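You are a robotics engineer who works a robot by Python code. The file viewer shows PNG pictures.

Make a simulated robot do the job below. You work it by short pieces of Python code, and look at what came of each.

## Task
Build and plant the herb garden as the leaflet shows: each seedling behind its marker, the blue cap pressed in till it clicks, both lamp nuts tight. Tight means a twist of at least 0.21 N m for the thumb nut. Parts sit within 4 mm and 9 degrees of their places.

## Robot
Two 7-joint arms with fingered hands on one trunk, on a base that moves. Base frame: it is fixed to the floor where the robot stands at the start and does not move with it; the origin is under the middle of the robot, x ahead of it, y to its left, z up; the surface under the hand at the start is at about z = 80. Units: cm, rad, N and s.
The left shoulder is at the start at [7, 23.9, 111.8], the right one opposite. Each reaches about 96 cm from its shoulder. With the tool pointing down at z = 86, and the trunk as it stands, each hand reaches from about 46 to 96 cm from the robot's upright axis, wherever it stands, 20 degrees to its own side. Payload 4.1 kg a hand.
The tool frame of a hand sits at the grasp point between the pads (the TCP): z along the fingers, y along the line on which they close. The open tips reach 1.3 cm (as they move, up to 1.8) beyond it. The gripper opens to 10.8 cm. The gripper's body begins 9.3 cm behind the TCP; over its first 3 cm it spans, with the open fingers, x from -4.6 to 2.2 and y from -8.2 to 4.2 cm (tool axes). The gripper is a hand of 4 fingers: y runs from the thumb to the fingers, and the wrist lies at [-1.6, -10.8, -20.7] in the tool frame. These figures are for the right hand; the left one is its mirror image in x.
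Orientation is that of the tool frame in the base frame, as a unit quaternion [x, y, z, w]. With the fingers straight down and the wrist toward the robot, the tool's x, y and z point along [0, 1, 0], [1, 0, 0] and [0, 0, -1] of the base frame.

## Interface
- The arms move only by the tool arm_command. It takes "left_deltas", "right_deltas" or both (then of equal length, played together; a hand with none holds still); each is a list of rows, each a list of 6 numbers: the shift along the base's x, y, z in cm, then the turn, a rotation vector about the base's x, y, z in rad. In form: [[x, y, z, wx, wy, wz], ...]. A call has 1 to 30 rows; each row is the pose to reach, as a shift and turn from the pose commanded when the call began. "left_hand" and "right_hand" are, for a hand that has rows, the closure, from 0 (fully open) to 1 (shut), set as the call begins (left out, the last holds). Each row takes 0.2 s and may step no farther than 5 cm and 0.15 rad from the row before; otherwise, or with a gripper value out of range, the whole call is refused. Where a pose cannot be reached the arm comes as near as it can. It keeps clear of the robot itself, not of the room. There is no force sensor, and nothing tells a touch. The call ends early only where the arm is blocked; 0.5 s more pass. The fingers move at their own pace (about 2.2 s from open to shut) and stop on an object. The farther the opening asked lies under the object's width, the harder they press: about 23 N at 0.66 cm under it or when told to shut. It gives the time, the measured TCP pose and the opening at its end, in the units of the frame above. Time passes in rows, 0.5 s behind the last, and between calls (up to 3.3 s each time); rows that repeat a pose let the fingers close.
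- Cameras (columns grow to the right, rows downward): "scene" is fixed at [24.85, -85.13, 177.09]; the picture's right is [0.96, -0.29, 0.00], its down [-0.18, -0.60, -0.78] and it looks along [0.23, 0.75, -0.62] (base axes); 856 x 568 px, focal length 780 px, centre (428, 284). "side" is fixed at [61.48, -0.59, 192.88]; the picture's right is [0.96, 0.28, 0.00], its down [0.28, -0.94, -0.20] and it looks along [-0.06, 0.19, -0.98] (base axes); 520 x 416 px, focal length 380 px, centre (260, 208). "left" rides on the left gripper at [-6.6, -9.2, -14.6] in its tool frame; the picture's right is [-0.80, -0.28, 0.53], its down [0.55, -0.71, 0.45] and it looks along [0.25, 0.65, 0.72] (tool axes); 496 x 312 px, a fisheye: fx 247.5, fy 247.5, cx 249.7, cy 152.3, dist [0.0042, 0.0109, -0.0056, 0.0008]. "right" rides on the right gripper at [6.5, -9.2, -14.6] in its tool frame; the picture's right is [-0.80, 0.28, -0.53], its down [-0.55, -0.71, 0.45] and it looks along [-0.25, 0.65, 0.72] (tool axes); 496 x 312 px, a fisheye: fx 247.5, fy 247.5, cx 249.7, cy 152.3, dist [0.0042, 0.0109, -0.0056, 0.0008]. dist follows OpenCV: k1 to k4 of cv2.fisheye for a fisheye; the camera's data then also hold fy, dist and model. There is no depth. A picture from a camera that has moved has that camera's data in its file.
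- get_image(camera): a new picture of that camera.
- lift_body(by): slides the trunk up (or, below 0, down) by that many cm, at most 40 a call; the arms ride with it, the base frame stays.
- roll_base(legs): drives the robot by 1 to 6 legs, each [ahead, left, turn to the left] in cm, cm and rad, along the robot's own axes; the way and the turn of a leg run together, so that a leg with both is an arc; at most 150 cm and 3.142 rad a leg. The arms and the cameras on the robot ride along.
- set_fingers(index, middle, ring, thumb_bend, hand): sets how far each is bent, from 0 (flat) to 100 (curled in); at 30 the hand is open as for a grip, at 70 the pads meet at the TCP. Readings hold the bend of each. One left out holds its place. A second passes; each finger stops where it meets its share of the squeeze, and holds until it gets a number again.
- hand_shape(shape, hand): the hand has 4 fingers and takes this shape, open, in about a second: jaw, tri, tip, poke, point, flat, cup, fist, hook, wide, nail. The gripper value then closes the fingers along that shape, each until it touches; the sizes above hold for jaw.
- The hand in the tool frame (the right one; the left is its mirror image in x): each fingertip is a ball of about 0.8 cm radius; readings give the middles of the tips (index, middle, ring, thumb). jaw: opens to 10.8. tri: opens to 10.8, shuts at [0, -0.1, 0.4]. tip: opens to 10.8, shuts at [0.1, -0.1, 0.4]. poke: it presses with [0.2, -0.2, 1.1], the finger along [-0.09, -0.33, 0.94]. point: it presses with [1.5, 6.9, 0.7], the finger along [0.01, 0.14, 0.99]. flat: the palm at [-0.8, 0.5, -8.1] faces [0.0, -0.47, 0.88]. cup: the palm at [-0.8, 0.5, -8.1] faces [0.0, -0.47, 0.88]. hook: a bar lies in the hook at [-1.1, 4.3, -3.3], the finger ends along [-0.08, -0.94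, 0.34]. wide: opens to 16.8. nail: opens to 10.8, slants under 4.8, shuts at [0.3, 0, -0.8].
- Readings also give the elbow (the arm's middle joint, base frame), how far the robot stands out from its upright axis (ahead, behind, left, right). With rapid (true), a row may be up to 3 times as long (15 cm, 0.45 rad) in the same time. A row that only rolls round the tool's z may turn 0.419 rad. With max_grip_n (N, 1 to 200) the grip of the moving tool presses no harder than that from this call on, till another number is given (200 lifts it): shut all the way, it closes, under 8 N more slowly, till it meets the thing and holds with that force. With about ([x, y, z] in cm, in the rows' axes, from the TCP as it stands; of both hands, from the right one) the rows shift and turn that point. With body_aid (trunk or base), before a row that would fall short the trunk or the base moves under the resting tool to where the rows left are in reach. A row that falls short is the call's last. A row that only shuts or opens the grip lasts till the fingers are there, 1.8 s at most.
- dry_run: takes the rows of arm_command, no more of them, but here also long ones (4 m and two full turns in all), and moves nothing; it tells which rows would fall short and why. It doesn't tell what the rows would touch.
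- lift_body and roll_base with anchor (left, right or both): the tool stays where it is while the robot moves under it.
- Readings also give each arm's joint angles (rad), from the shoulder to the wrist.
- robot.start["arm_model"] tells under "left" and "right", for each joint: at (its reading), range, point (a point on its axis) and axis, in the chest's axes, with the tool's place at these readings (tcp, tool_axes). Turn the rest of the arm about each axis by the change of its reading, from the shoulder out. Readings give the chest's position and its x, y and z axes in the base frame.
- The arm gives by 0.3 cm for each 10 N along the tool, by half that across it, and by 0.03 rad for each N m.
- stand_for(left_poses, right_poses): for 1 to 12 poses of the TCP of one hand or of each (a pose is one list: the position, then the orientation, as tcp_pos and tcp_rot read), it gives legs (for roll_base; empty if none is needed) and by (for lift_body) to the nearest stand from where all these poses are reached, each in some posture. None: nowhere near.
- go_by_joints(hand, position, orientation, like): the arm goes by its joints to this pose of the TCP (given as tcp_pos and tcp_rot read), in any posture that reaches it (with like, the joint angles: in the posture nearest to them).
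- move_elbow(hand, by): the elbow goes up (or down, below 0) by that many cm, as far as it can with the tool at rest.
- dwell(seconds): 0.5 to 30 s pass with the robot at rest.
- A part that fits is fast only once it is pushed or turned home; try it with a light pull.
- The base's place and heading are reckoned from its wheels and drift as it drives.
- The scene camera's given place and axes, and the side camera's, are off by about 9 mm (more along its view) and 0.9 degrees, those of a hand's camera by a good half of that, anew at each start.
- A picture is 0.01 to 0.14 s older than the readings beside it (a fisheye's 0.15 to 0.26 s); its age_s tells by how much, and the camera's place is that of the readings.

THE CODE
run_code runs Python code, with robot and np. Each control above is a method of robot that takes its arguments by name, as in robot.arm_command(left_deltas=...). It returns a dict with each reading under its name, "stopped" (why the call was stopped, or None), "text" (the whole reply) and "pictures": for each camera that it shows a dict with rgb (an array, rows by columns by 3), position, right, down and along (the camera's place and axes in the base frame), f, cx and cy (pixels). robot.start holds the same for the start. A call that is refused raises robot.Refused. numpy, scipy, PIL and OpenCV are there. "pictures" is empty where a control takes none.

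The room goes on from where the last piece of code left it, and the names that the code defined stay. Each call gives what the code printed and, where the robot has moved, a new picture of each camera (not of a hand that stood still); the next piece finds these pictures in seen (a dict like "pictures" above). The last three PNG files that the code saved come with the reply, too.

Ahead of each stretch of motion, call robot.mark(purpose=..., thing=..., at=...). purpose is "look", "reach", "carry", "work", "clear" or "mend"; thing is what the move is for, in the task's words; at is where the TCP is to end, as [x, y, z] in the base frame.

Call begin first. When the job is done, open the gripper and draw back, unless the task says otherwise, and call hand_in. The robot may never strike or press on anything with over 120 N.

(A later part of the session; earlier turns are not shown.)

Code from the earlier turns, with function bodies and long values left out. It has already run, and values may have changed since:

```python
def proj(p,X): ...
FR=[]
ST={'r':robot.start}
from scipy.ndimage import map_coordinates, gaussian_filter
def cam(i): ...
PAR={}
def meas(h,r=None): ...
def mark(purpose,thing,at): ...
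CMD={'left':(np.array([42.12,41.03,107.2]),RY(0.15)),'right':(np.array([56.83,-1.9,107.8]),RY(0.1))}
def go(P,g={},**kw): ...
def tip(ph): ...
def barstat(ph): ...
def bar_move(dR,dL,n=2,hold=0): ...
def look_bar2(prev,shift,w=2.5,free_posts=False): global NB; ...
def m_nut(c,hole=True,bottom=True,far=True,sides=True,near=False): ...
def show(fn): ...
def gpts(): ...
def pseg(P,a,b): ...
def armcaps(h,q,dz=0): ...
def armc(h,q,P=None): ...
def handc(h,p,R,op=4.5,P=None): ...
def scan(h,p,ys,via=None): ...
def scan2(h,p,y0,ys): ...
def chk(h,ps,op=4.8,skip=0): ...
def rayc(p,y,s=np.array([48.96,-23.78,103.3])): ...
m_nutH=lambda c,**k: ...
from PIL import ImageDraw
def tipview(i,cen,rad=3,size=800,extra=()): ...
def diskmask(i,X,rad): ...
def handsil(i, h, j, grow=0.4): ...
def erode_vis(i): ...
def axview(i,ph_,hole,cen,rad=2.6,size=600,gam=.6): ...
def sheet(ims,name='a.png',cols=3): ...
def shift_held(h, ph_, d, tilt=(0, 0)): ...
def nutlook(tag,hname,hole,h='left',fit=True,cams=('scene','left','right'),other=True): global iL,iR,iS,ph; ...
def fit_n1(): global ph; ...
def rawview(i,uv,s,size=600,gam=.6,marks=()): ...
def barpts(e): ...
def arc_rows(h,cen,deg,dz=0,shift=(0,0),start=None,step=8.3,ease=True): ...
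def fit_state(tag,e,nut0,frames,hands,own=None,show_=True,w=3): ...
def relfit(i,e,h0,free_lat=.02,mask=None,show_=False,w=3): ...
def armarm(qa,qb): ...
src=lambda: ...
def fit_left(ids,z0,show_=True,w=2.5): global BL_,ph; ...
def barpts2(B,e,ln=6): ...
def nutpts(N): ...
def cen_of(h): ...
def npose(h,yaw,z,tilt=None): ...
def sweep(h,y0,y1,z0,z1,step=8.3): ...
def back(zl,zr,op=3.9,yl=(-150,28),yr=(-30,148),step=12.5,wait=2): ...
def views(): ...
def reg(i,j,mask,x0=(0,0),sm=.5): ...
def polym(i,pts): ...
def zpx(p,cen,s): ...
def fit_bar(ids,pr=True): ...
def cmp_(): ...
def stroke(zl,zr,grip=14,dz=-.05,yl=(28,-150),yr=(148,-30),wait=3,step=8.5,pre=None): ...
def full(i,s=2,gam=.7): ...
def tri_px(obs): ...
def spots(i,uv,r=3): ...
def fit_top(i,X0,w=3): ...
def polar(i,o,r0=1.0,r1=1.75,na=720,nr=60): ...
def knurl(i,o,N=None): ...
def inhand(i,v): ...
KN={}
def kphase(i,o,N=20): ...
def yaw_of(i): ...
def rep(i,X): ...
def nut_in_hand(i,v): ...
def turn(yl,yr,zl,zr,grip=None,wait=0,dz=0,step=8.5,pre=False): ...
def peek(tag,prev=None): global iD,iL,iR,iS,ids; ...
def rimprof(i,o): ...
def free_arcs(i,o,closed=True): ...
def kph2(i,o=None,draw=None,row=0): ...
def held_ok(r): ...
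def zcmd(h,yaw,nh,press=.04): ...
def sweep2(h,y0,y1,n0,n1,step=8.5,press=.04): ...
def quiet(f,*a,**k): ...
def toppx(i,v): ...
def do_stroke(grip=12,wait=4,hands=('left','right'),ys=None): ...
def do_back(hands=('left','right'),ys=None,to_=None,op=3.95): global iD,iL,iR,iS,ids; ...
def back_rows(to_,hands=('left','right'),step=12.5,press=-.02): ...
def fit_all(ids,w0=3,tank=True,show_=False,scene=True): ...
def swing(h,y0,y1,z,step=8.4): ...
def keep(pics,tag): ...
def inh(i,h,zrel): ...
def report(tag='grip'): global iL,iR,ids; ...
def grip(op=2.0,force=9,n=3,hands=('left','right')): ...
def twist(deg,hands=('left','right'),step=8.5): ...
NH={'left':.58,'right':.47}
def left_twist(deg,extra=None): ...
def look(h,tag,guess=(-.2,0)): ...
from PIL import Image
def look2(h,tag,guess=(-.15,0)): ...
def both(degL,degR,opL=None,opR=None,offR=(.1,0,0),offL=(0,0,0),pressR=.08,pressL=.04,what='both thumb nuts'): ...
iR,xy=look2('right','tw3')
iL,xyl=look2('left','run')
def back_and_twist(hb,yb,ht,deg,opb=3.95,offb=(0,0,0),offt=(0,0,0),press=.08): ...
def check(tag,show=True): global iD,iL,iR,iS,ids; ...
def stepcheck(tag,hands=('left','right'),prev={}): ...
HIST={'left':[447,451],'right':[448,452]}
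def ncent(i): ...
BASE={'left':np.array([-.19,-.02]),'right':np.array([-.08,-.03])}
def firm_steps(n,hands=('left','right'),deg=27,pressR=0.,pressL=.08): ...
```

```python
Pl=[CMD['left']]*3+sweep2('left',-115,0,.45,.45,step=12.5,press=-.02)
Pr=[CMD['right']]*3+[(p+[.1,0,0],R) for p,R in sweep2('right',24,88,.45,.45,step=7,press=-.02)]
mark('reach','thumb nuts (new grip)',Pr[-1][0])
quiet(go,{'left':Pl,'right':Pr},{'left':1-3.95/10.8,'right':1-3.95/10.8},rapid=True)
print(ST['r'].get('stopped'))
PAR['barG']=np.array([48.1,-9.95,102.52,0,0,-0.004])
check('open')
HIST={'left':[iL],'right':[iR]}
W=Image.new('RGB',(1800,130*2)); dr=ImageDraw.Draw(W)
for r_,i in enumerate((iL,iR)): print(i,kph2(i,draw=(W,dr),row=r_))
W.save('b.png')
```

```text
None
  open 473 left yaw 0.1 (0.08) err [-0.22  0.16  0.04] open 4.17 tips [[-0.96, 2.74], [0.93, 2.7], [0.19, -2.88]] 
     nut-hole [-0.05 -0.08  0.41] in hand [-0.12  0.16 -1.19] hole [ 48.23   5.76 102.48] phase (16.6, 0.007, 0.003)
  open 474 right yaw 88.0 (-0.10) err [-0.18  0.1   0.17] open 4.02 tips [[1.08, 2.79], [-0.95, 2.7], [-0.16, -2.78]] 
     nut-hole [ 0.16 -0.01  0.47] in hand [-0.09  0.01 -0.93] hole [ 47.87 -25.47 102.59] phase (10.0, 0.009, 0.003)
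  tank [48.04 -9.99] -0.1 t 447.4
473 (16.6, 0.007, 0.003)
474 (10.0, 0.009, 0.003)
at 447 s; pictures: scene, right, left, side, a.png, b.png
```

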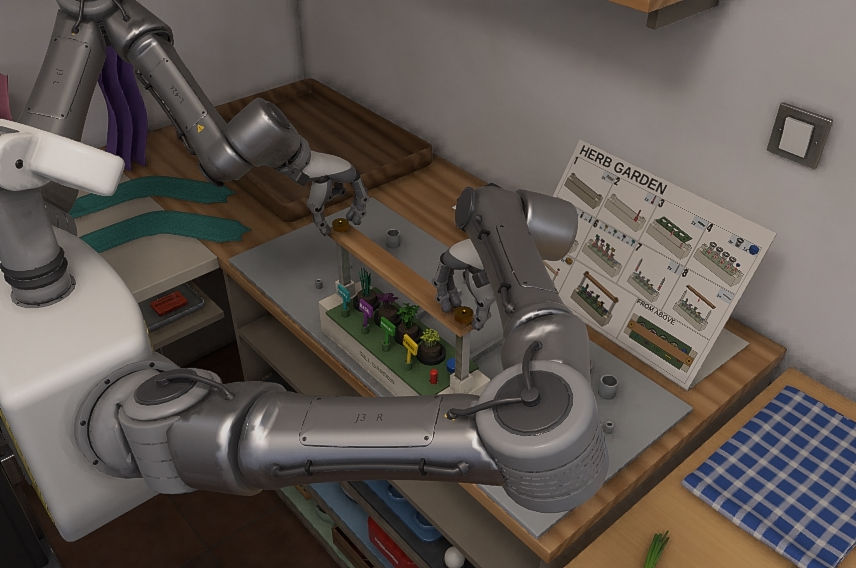

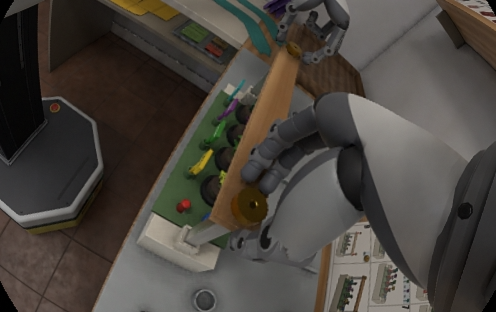

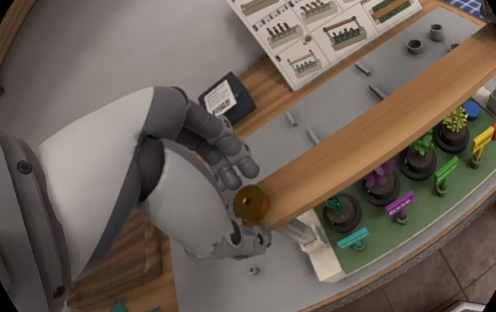

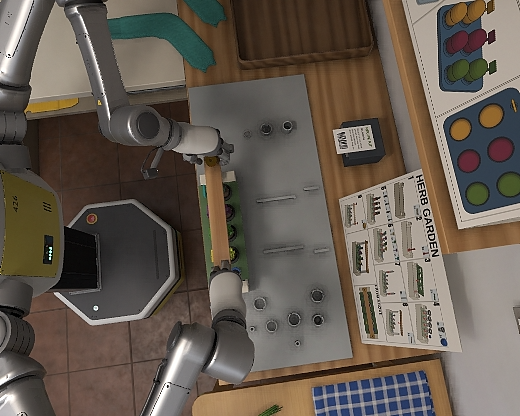

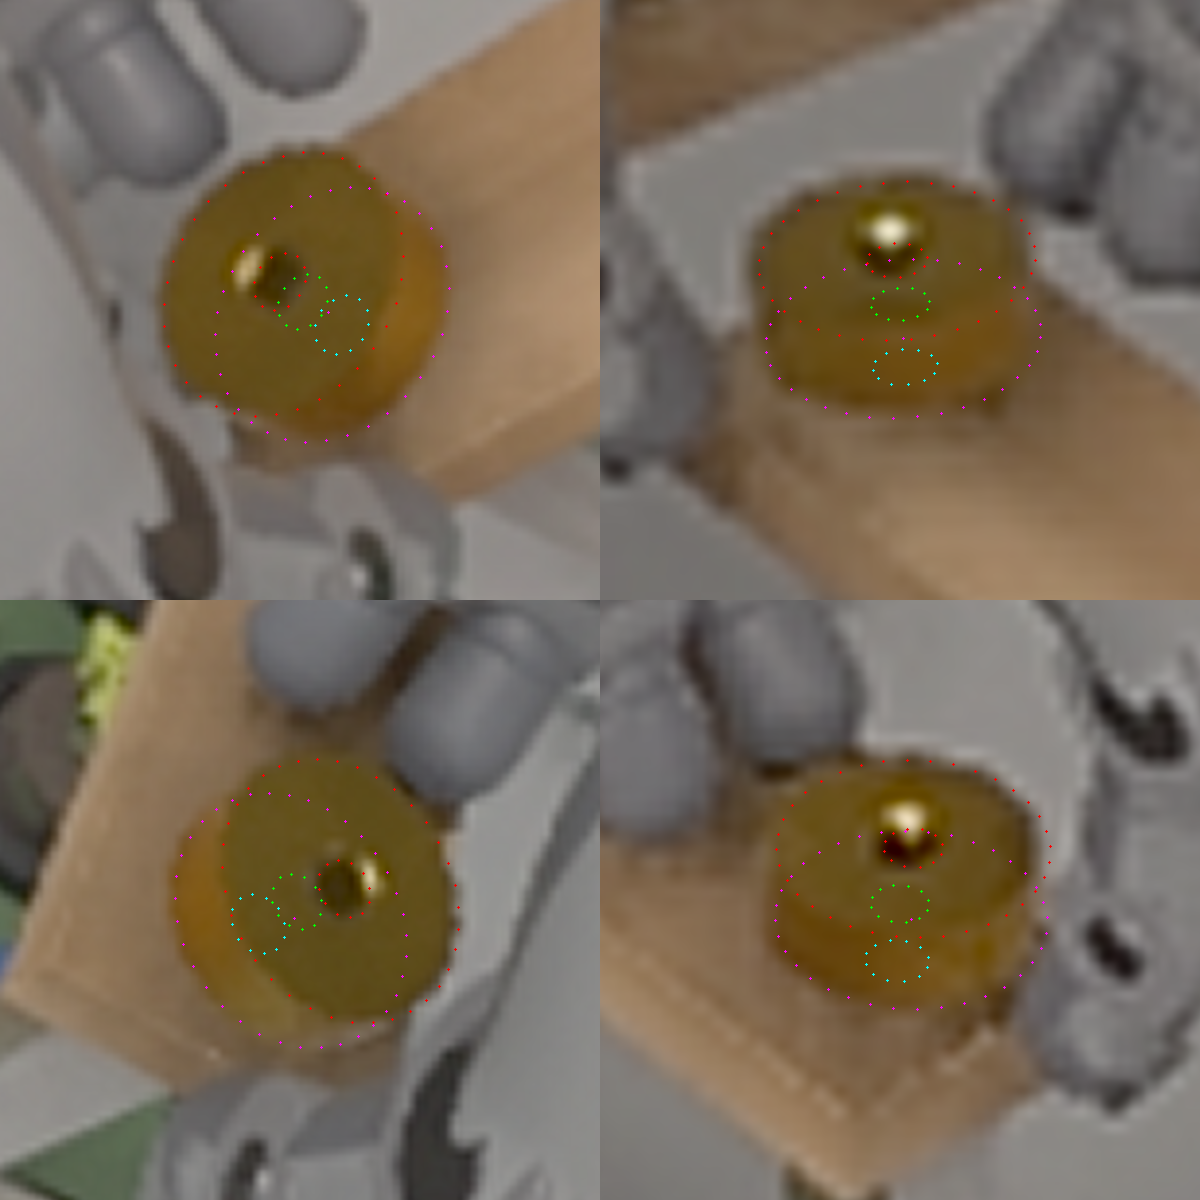

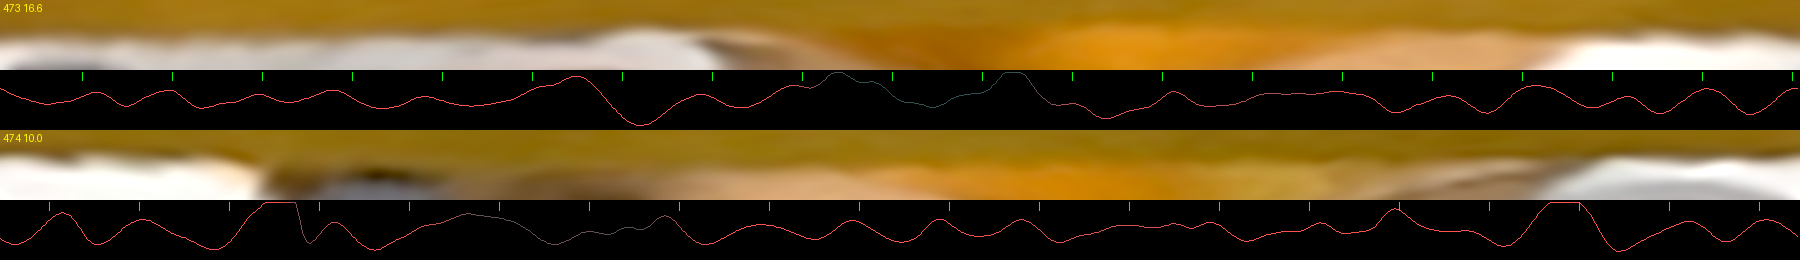

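```python
pl,Rl=npose('left',0,zcmd('left',0,.45,.12)); pr,Rr=npose('right',88,zcmd('right',88,.45,.04))
offL=np.array([0,.1,0])
mark('reach','thumb nuts',pl)
quiet(go,{'left':[(pl+offL,Rl)]*3,'right':[(pr+[.1,0,0],Rr)]*3},{'left':1-1.4/10.8,'right':1-1.4/10.8},max_grip_n=200)
stepcheck('g')
for h in('left','right'):
    t,R=meas(h); tp=np.array(ST['r'][h+'_fingertips']); print(h,(t+tp@R.T)[[0,1,3],2].round(2))
```

```text
g 475 left yaw 0.1 (err 0.08) err [ 0.    0.14 -0.12] open 2.0 tips [[-1.02, 1.6], [0.93, 1.58], [-0.06, -1.72]] in hand [[-0.16, 0.02], [-0.16, 0.02], [-0.16, 0.02]] z -0.87 rms 1.2 knurl (2.3, 0.015, 0.005)
  g 476 right yaw 87.9 (err -0.10) err [-0.11  0.    0.04] open 2.26 tips [[0.92, 1.86], [-0.98, 1.7], [0.0, -1.67]] in hand [[0.13, 0.03], [0.13, 0.03], [0.13, 0.03]] z -0.84 rms 0.7 knurl (12.4, 0.014, 0.006)
left [103.41 103.54 103.48]
right [103.56 103.56 103.54]
at 449 s; pictures: scene, right, left, side, b.png, a.png
```

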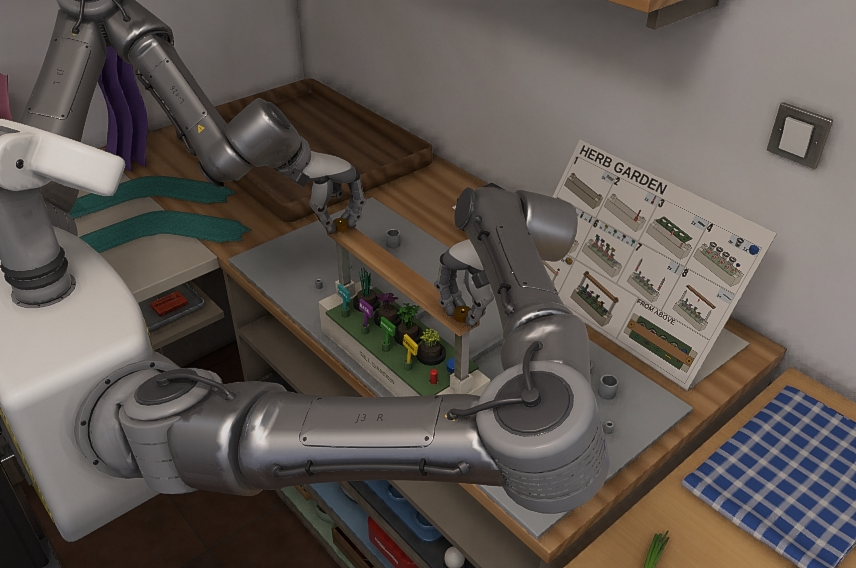

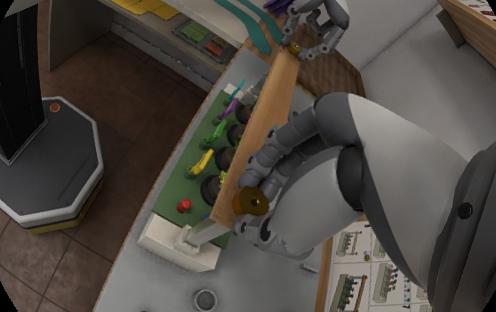

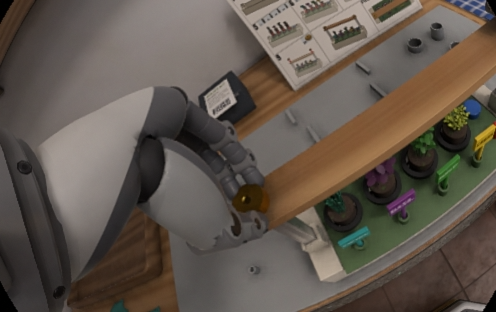

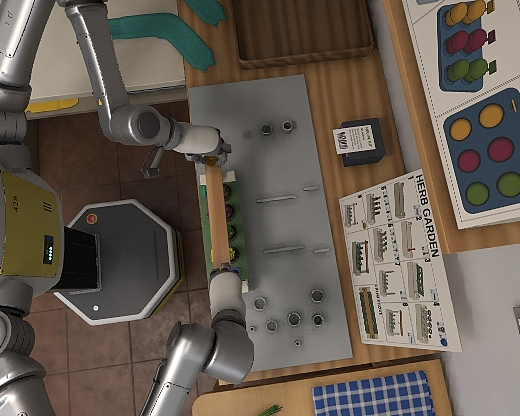

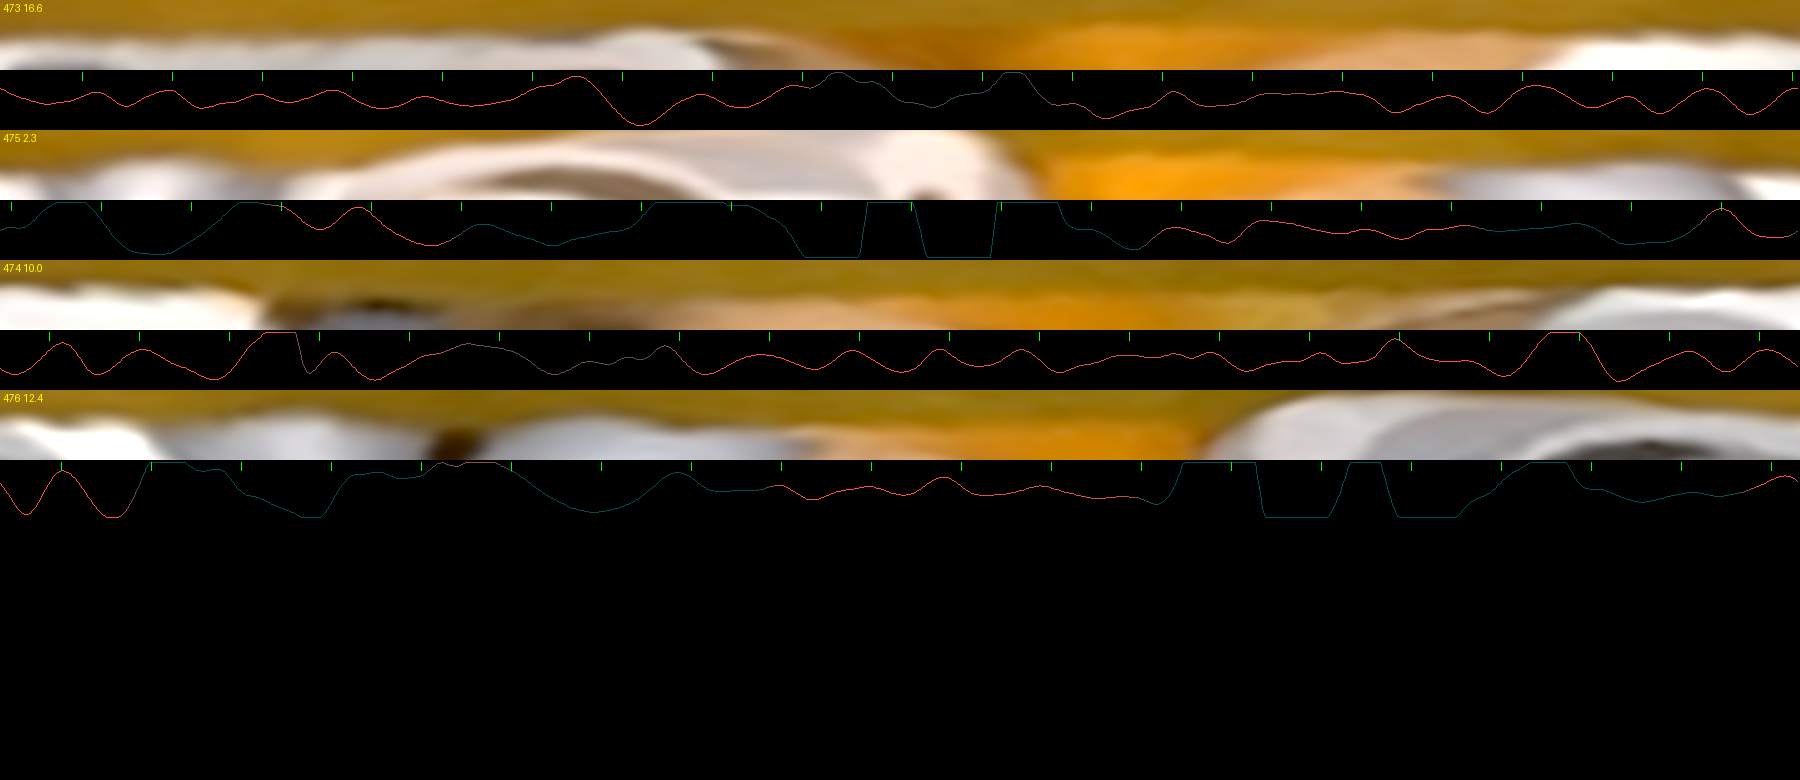

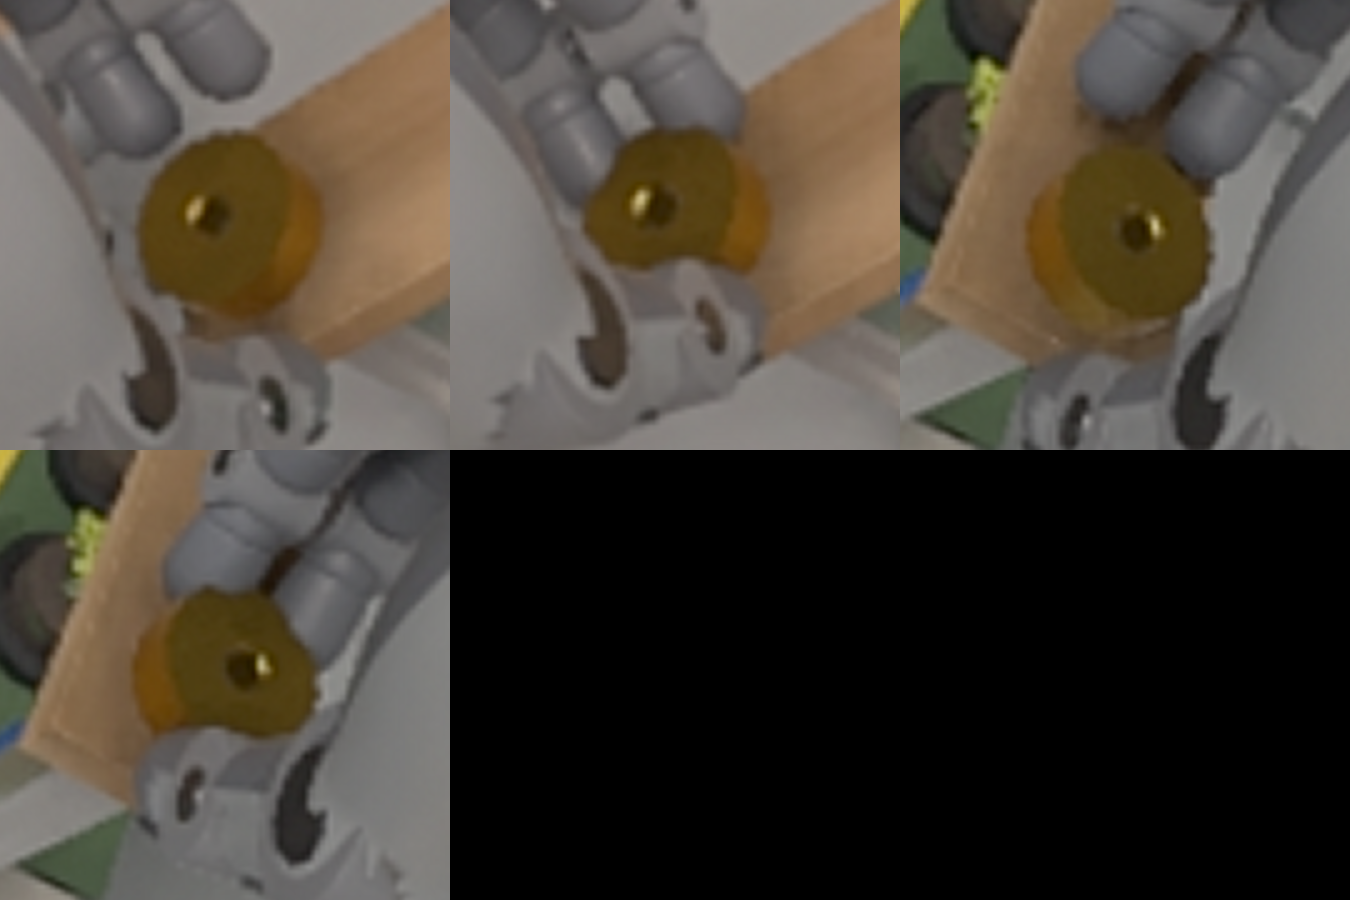

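```python
BASE['left']=np.array([-.16,.02])
def firm_steps(n,hands=('left','right'),deg=27,pressR=0.,pressL=.08,offL=(0,0,0),offR=(.1,0,0)):
    for k in range(n):
        both(deg if 'left' in hands else None,deg if 'right' in hands else None,pressR=pressR,pressL=pressL,offL=offL,offR=offR,what='both thumb nuts (tighten)' if len(hands)==2 else 'thumb nut (tighten)')
        ok=not ST['r'].get('stopped')
        for h in hands:
            i,xy=look2(h,'f'); HIST[h].append(i); t=np.array(ST['r'][h+'_fingertips'])
            if abs(xy[0]-BASE[h][0])>.17 or abs(xy[1]-BASE[h][1])>.13 or abs(t[0,1]-t[1,1])>.3: ok=False
        if not ok: print('stop'); break
    m=5 if len(hands)==1 else 4
    W=Image.new('RGB',(1800,130*m*len(hands))); dr=ImageDraw.Draw(W); r_=0
    for h in hands:
        for i in HIST[h][-m:]: kph2(i,draw=(W,dr),row=r_); r_+=1
    W.save('b.png'); sheet([rawview(i,(250,203),45,size=360,gam=.7) for h in hands for i in HIST[h][-m:]],'a.png',m)
firm_steps(4,('left',),deg=24,pressL=.12,offL=(0,.1,0))
```

```text
f 477 left yaw -24.0 (err -0.00) err [ 0.03  0.2  -0.07] open 1.91 tips [[-0.81, 1.6], [1.02, 1.59], [0.08, -1.89]] in hand [[-0.19, 0.06], [-0.19, 0.06], [-0.17, 0.03]] z -0.94 rms 1.3 knurl (13.0, 0.014, 0.009)
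  f 478 left yaw -47.7 (err 0.33) err [ 0.03  0.24 -0.07] open 1.96 tips [[-0.94, 1.59], [1.02, 1.59], [0.1, -1.91]] in hand [[-0.24, 0.02], [-0.24, 0.02], [-0.24, 0.02]] z -0.92 rms 0.6 knurl (10.3, 0.01, 0.009)
  f 479 left yaw -71.8 (err 0.19) err [ 0.04  0.26 -0.12] open 1.96 tips [[-1.04, 1.55], [1.01, 1.46], [0.1, -1.91]] in hand [[-0.28, -0.01], [-0.28, -0.0], [0.29, -0.04]] z -0.83 rms 0.8 knurl (4.0, 0.013, 0.01)
  f 480 left yaw -95.9 (err 0.07) err [-0.11  0.21  0.  ] open 1.92 tips [[-0.89, 1.5], [0.89, 1.48], [0.09, -1.94]] in hand [[-0.24, -0.03], [-0.24, -0.03], [-0.24, -0.02]] z -0.95 rms 1.1 knurl (0.6, 0.015, 0.004)
at 454 s; pictures: scene, left, side, b.png, a.png
```

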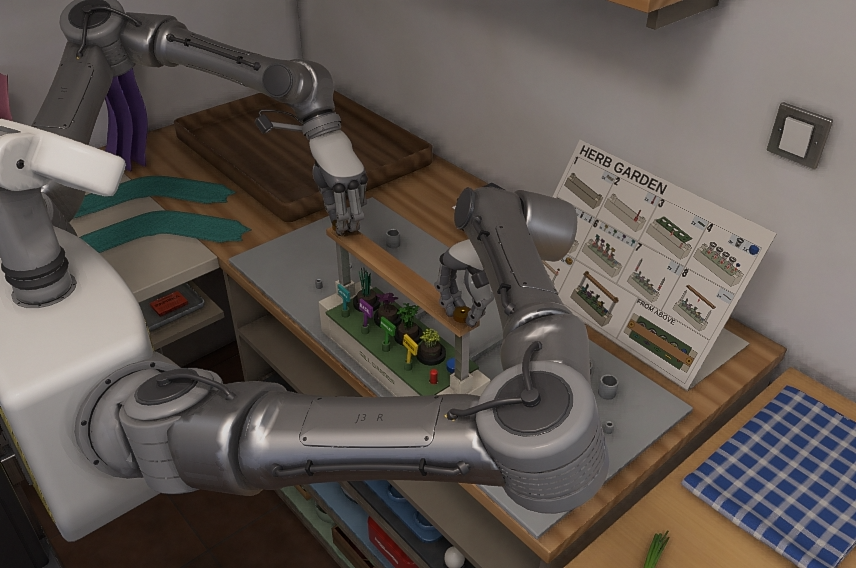

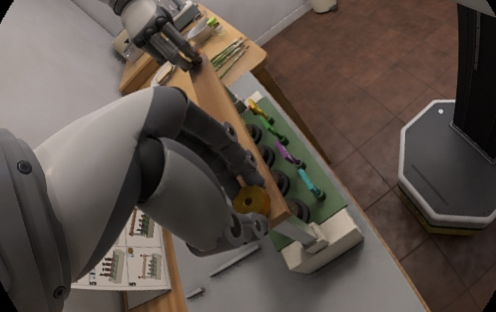

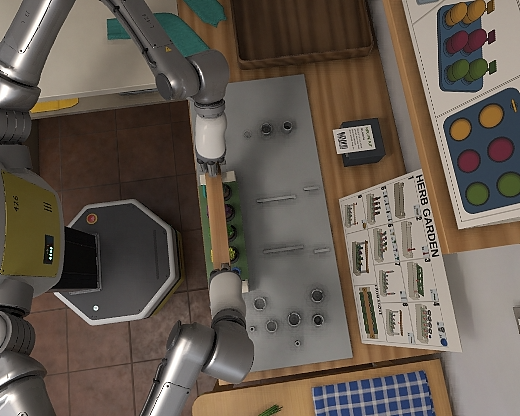

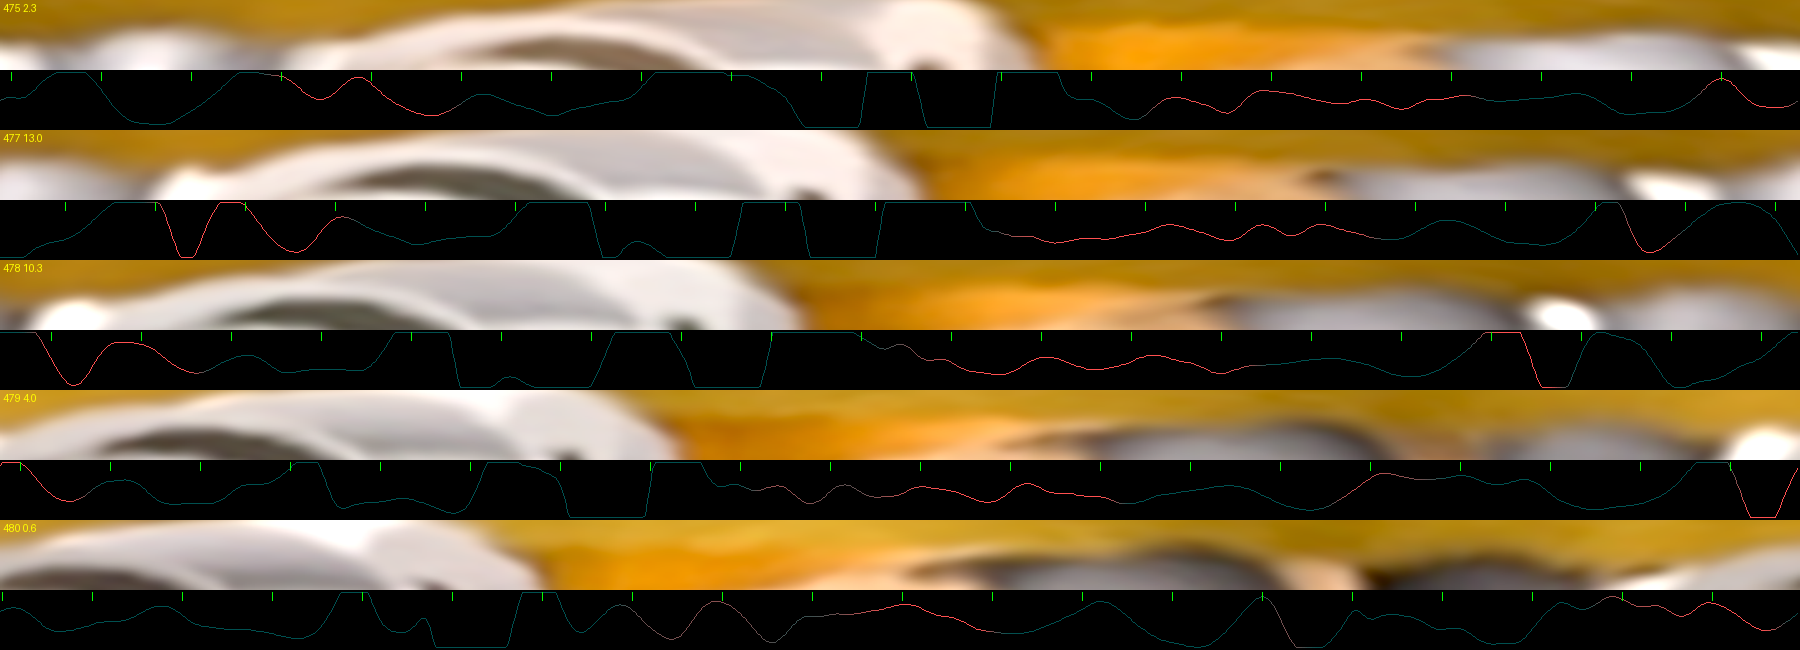

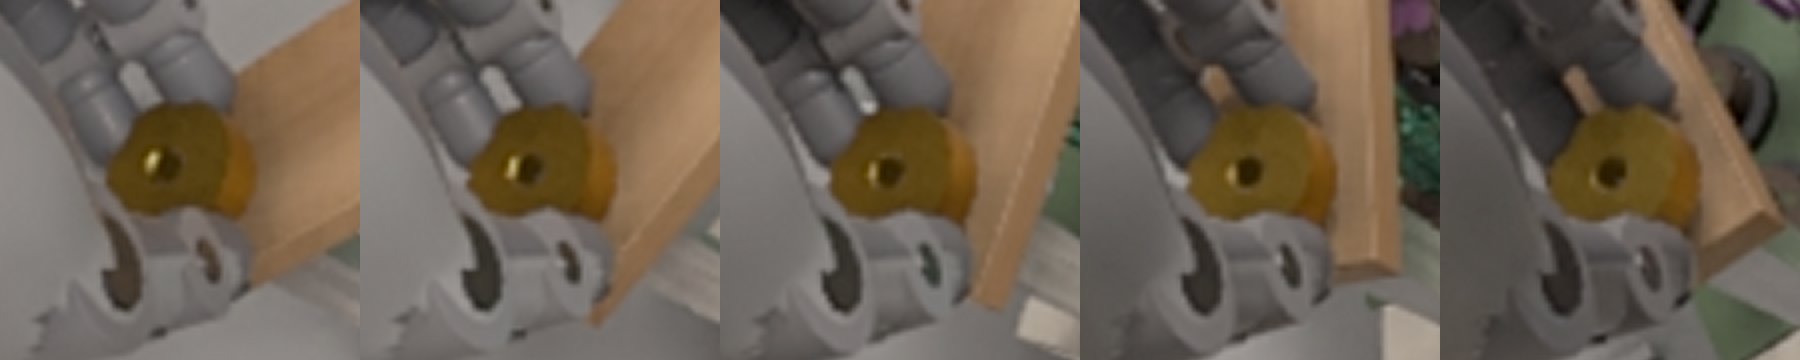

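```python
from scipy.ndimage import map_coordinates
def wall(i,o=None,n=720):
    o=KN[i] if o is None else o; c=cam(i); a=np.linspace(0,2*np.pi,n,endpoint=False); zs=np.linspace(1.25,-.35,48)
    X=o[0]+np.stack(np.broadcast_arrays(1.36*np.cos(a)[None],1.36*np.sin(a)[None],zs[:,None]),-1)@o[1].T
    uv=proj(c,X.reshape(-1,3)); im=FR[i]['rgb'].astype(float)
    Pm=np.stack([map_coordinates(im[...,k],[uv[:,1],uv[:,0]],order=3) for k in range(3)],-1).reshape(len(zs),n,3)
    v=c['position']-o[0]; a0=np.arctan2(v[1],v[0]); vis=np.cos(a-a0)>.15
    return a,zs,Pm,vis
def wallsheet(L,name='a.png'):
    W=Image.new('RGB',(1800,150*len(L))); dr=ImageDraw.Draw(W)
    for r_,i in enumerate(L):
        a,zs,Pm,vis=wall(i); Lm=np.log(Pm[...,:2].sum(-1)+10)+.0; Lb=np.log(Pm[...,2]+15)
        D=gaussian_filter(Lm,(1,3),mode=('nearest','wrap'))-gaussian_filter(Lm,(1,16),mode=('nearest','wrap'))
        img=np.clip(128+D*2500,0,255)*vis[None]; col=np.clip(Pm*1.6,0,255)*vis[None,:,None]
        W.paste(Image.fromarray(col.astype('u1')).resize((1800,60)),(0,150*r_)); W.paste(Image.fromarray(img.astype('u1')).resize((1800,84)),(0,150*r_+60))
        for k in range(20): dr.line([90*k,150*r_+140,90*k,150*r_+150],fill=(0,255,0))
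        dr.text((3,150*r_+3),'%d yaw %.0f'%(i,yaw_of(i)),fill=(255,255,0))
    W.save(name)
wallsheet([447,451,453,459,461,463,465],'a.png'); wallsheet([473,475,477,478,479,480],'b.png')
```

```text
at 454 s; pictures: a.png, b.png
```

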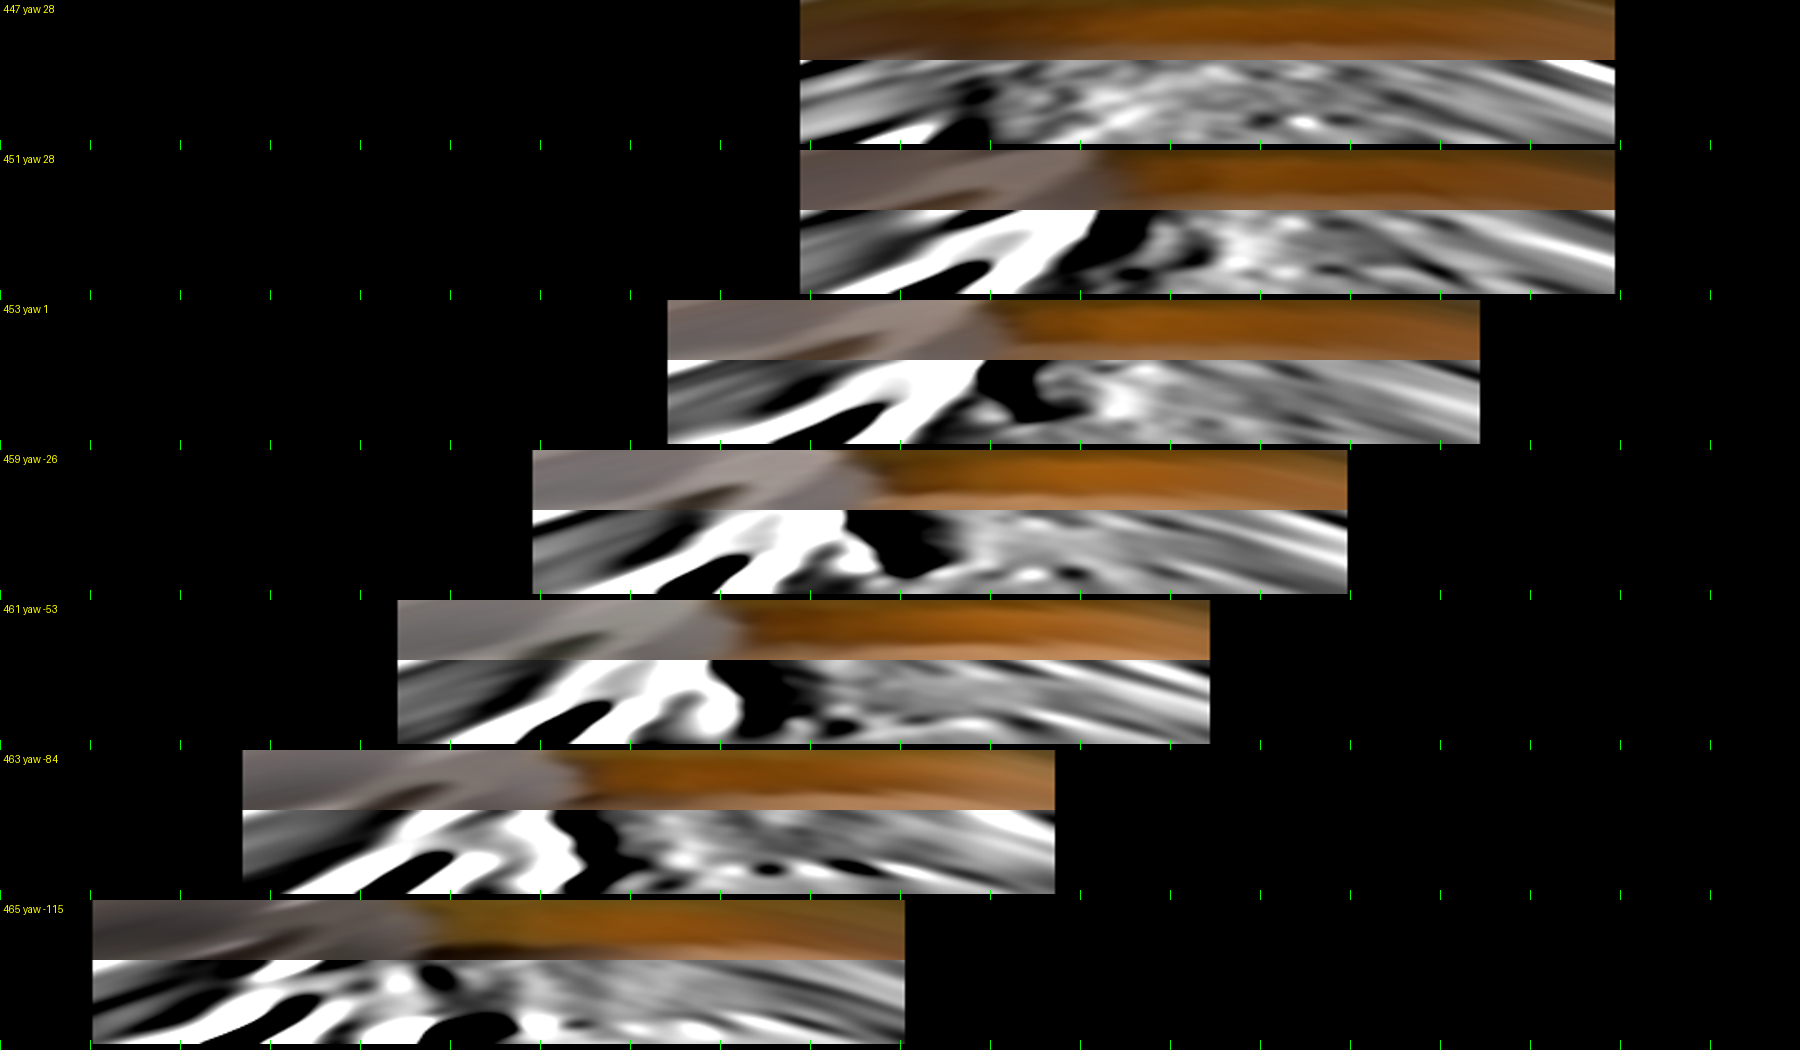

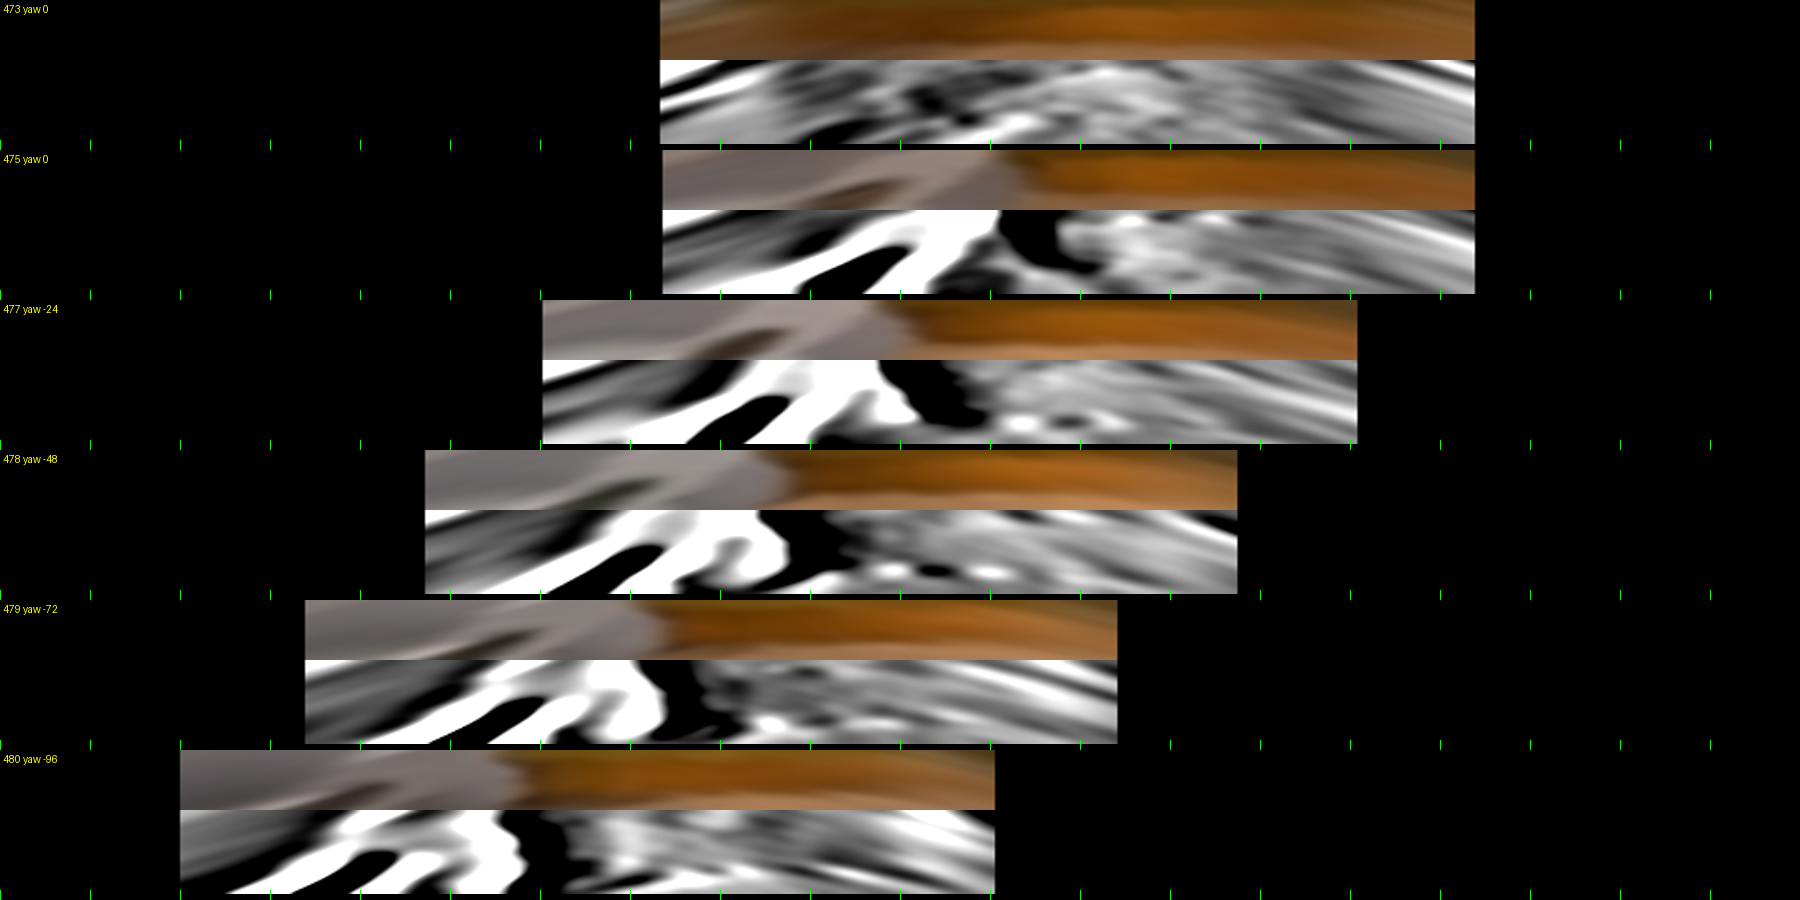

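```python
def topface(i,n=100,rad=1.6):
    o=KN[i]; g=np.linspace(-rad,rad,n); U,N=np.meshgrid(-g,-g)
    X=o[0]+np.stack([N,U,0*U+PAR['ndim'][1]],-1)@o[1].T; uv=proj(cam(i),X.reshape(-1,3)); im=FR[i]['rgb'].astype(float)
    Pm=np.stack([map_coordinates(im[...,k],[uv[:,1],uv[:,0]],order=3) for k in range(3)],-1).reshape(n,n,3)
    L=np.log(Pm[...,:2].sum(-1)+5); r=np.hypot(U,N); m=(r<1.2)&(r>.6)&(Pm[...,2]<.4*Pm[...,0]); med=np.median(L[m])
    return Image.fromarray(np.uint8(np.clip(128+(L-med)*900,0,255))).convert('RGB').resize((300,300),Image.BICUBIC)
L=[429,431,447,451,453,459,461,463,465,473,475,477,478,479,480,430,438,439,441,443,448,452,460,474]
ims=[]
for i in L:
    im=topface(i); ImageDraw.Draw(im).text((3,3),'%d yaw %.0f'%(i,yaw_of(i)),fill=(255,0,0)); ims.append(im)
sheet(ims,'a.png',6)
```

```text
at 454 s; pictures: a.png
```

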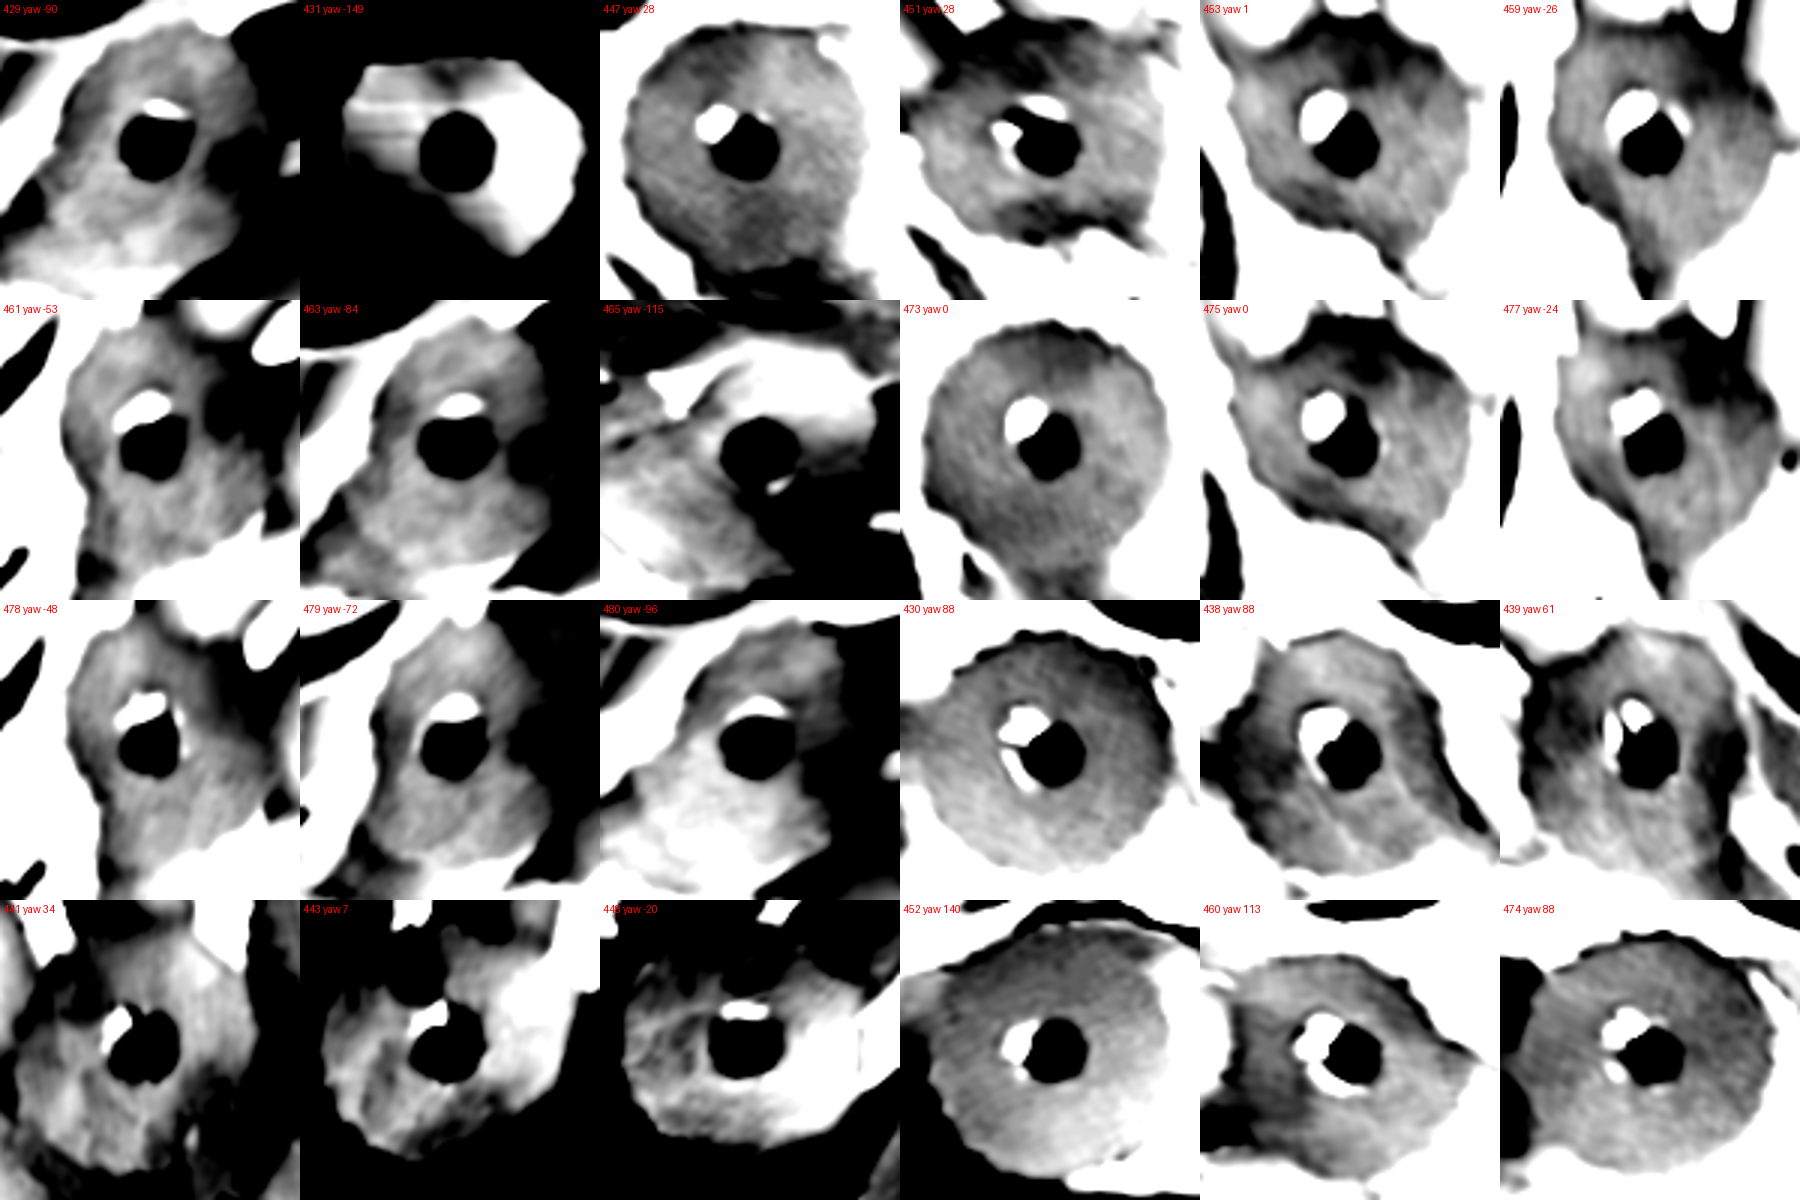

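```python
def deep(h,n=30):
    ps=[robot.get_image(camera=h)['pictures'][h] for k in range(n)]
    A=np.array([q['rgb'] for q in ps],float); p=dict(ps[-1]); p['rgb']=np.round(A.mean(0)).astype('u1'); i=keep({h:p},'deep')[h]; DEEP[i]=A.mean(0)
    print(i,'temporal sd',A[:,185:215,235:265].std(0).mean().round(2)); return i
DEEP={}
jL=deep('left'); KN[jL]=KN[480]; jR=deep('right'); KN[jR]=KN[476]
def topface(i,n=128,rad=1.6,gain=2500,size=500):
    o=KN[i]; g=np.linspace(-rad,rad,n); U,N=np.meshgrid(-g,-g)
    X=o[0]+np.stack([N,U,0*U+PAR['ndim'][1]],-1)@o[1].T; uv=proj(cam(i),X.reshape(-1,3)); im=DEEP.get(i,FR[i]['rgb']).astype(float)
    Pm=np.stack([map_coordinates(im[...,k],[uv[:,1],uv[:,0]],order=3) for k in range(3)],-1).reshape(n,n,3)
    L=np.log(Pm[...,:2].sum(-1)+5); r=np.hypot(U,N); m=((r<1.22)&(r>.55)&(gaussian_filter(Pm[...,2]/Pm[...,0],1.5)<.36)).astype(float)
    lo=gaussian_filter(L*m,5)/(gaussian_filter(m,5)+1e-6); D=(L-lo)*m
    return Image.fromarray(np.uint8(np.clip(128+D*gain,0,255))).convert('RGB').resize((size,size),Image.BICUBIC),D,m
ims=[]
for i in (jL,jR,431,447,473,430,452,474):
    im=topface(i,size=450)[0]; ImageDraw.Draw(im).text((3,3),'%d yaw %.0f'%(i,yaw_of(i)),fill=(255,0,0)); ims.append(im)
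sheet(ims,'a.png',4)
```

```text
481 temporal sd 2.21
482 temporal sd 2.22
at 454 s; pictures: a.png
```

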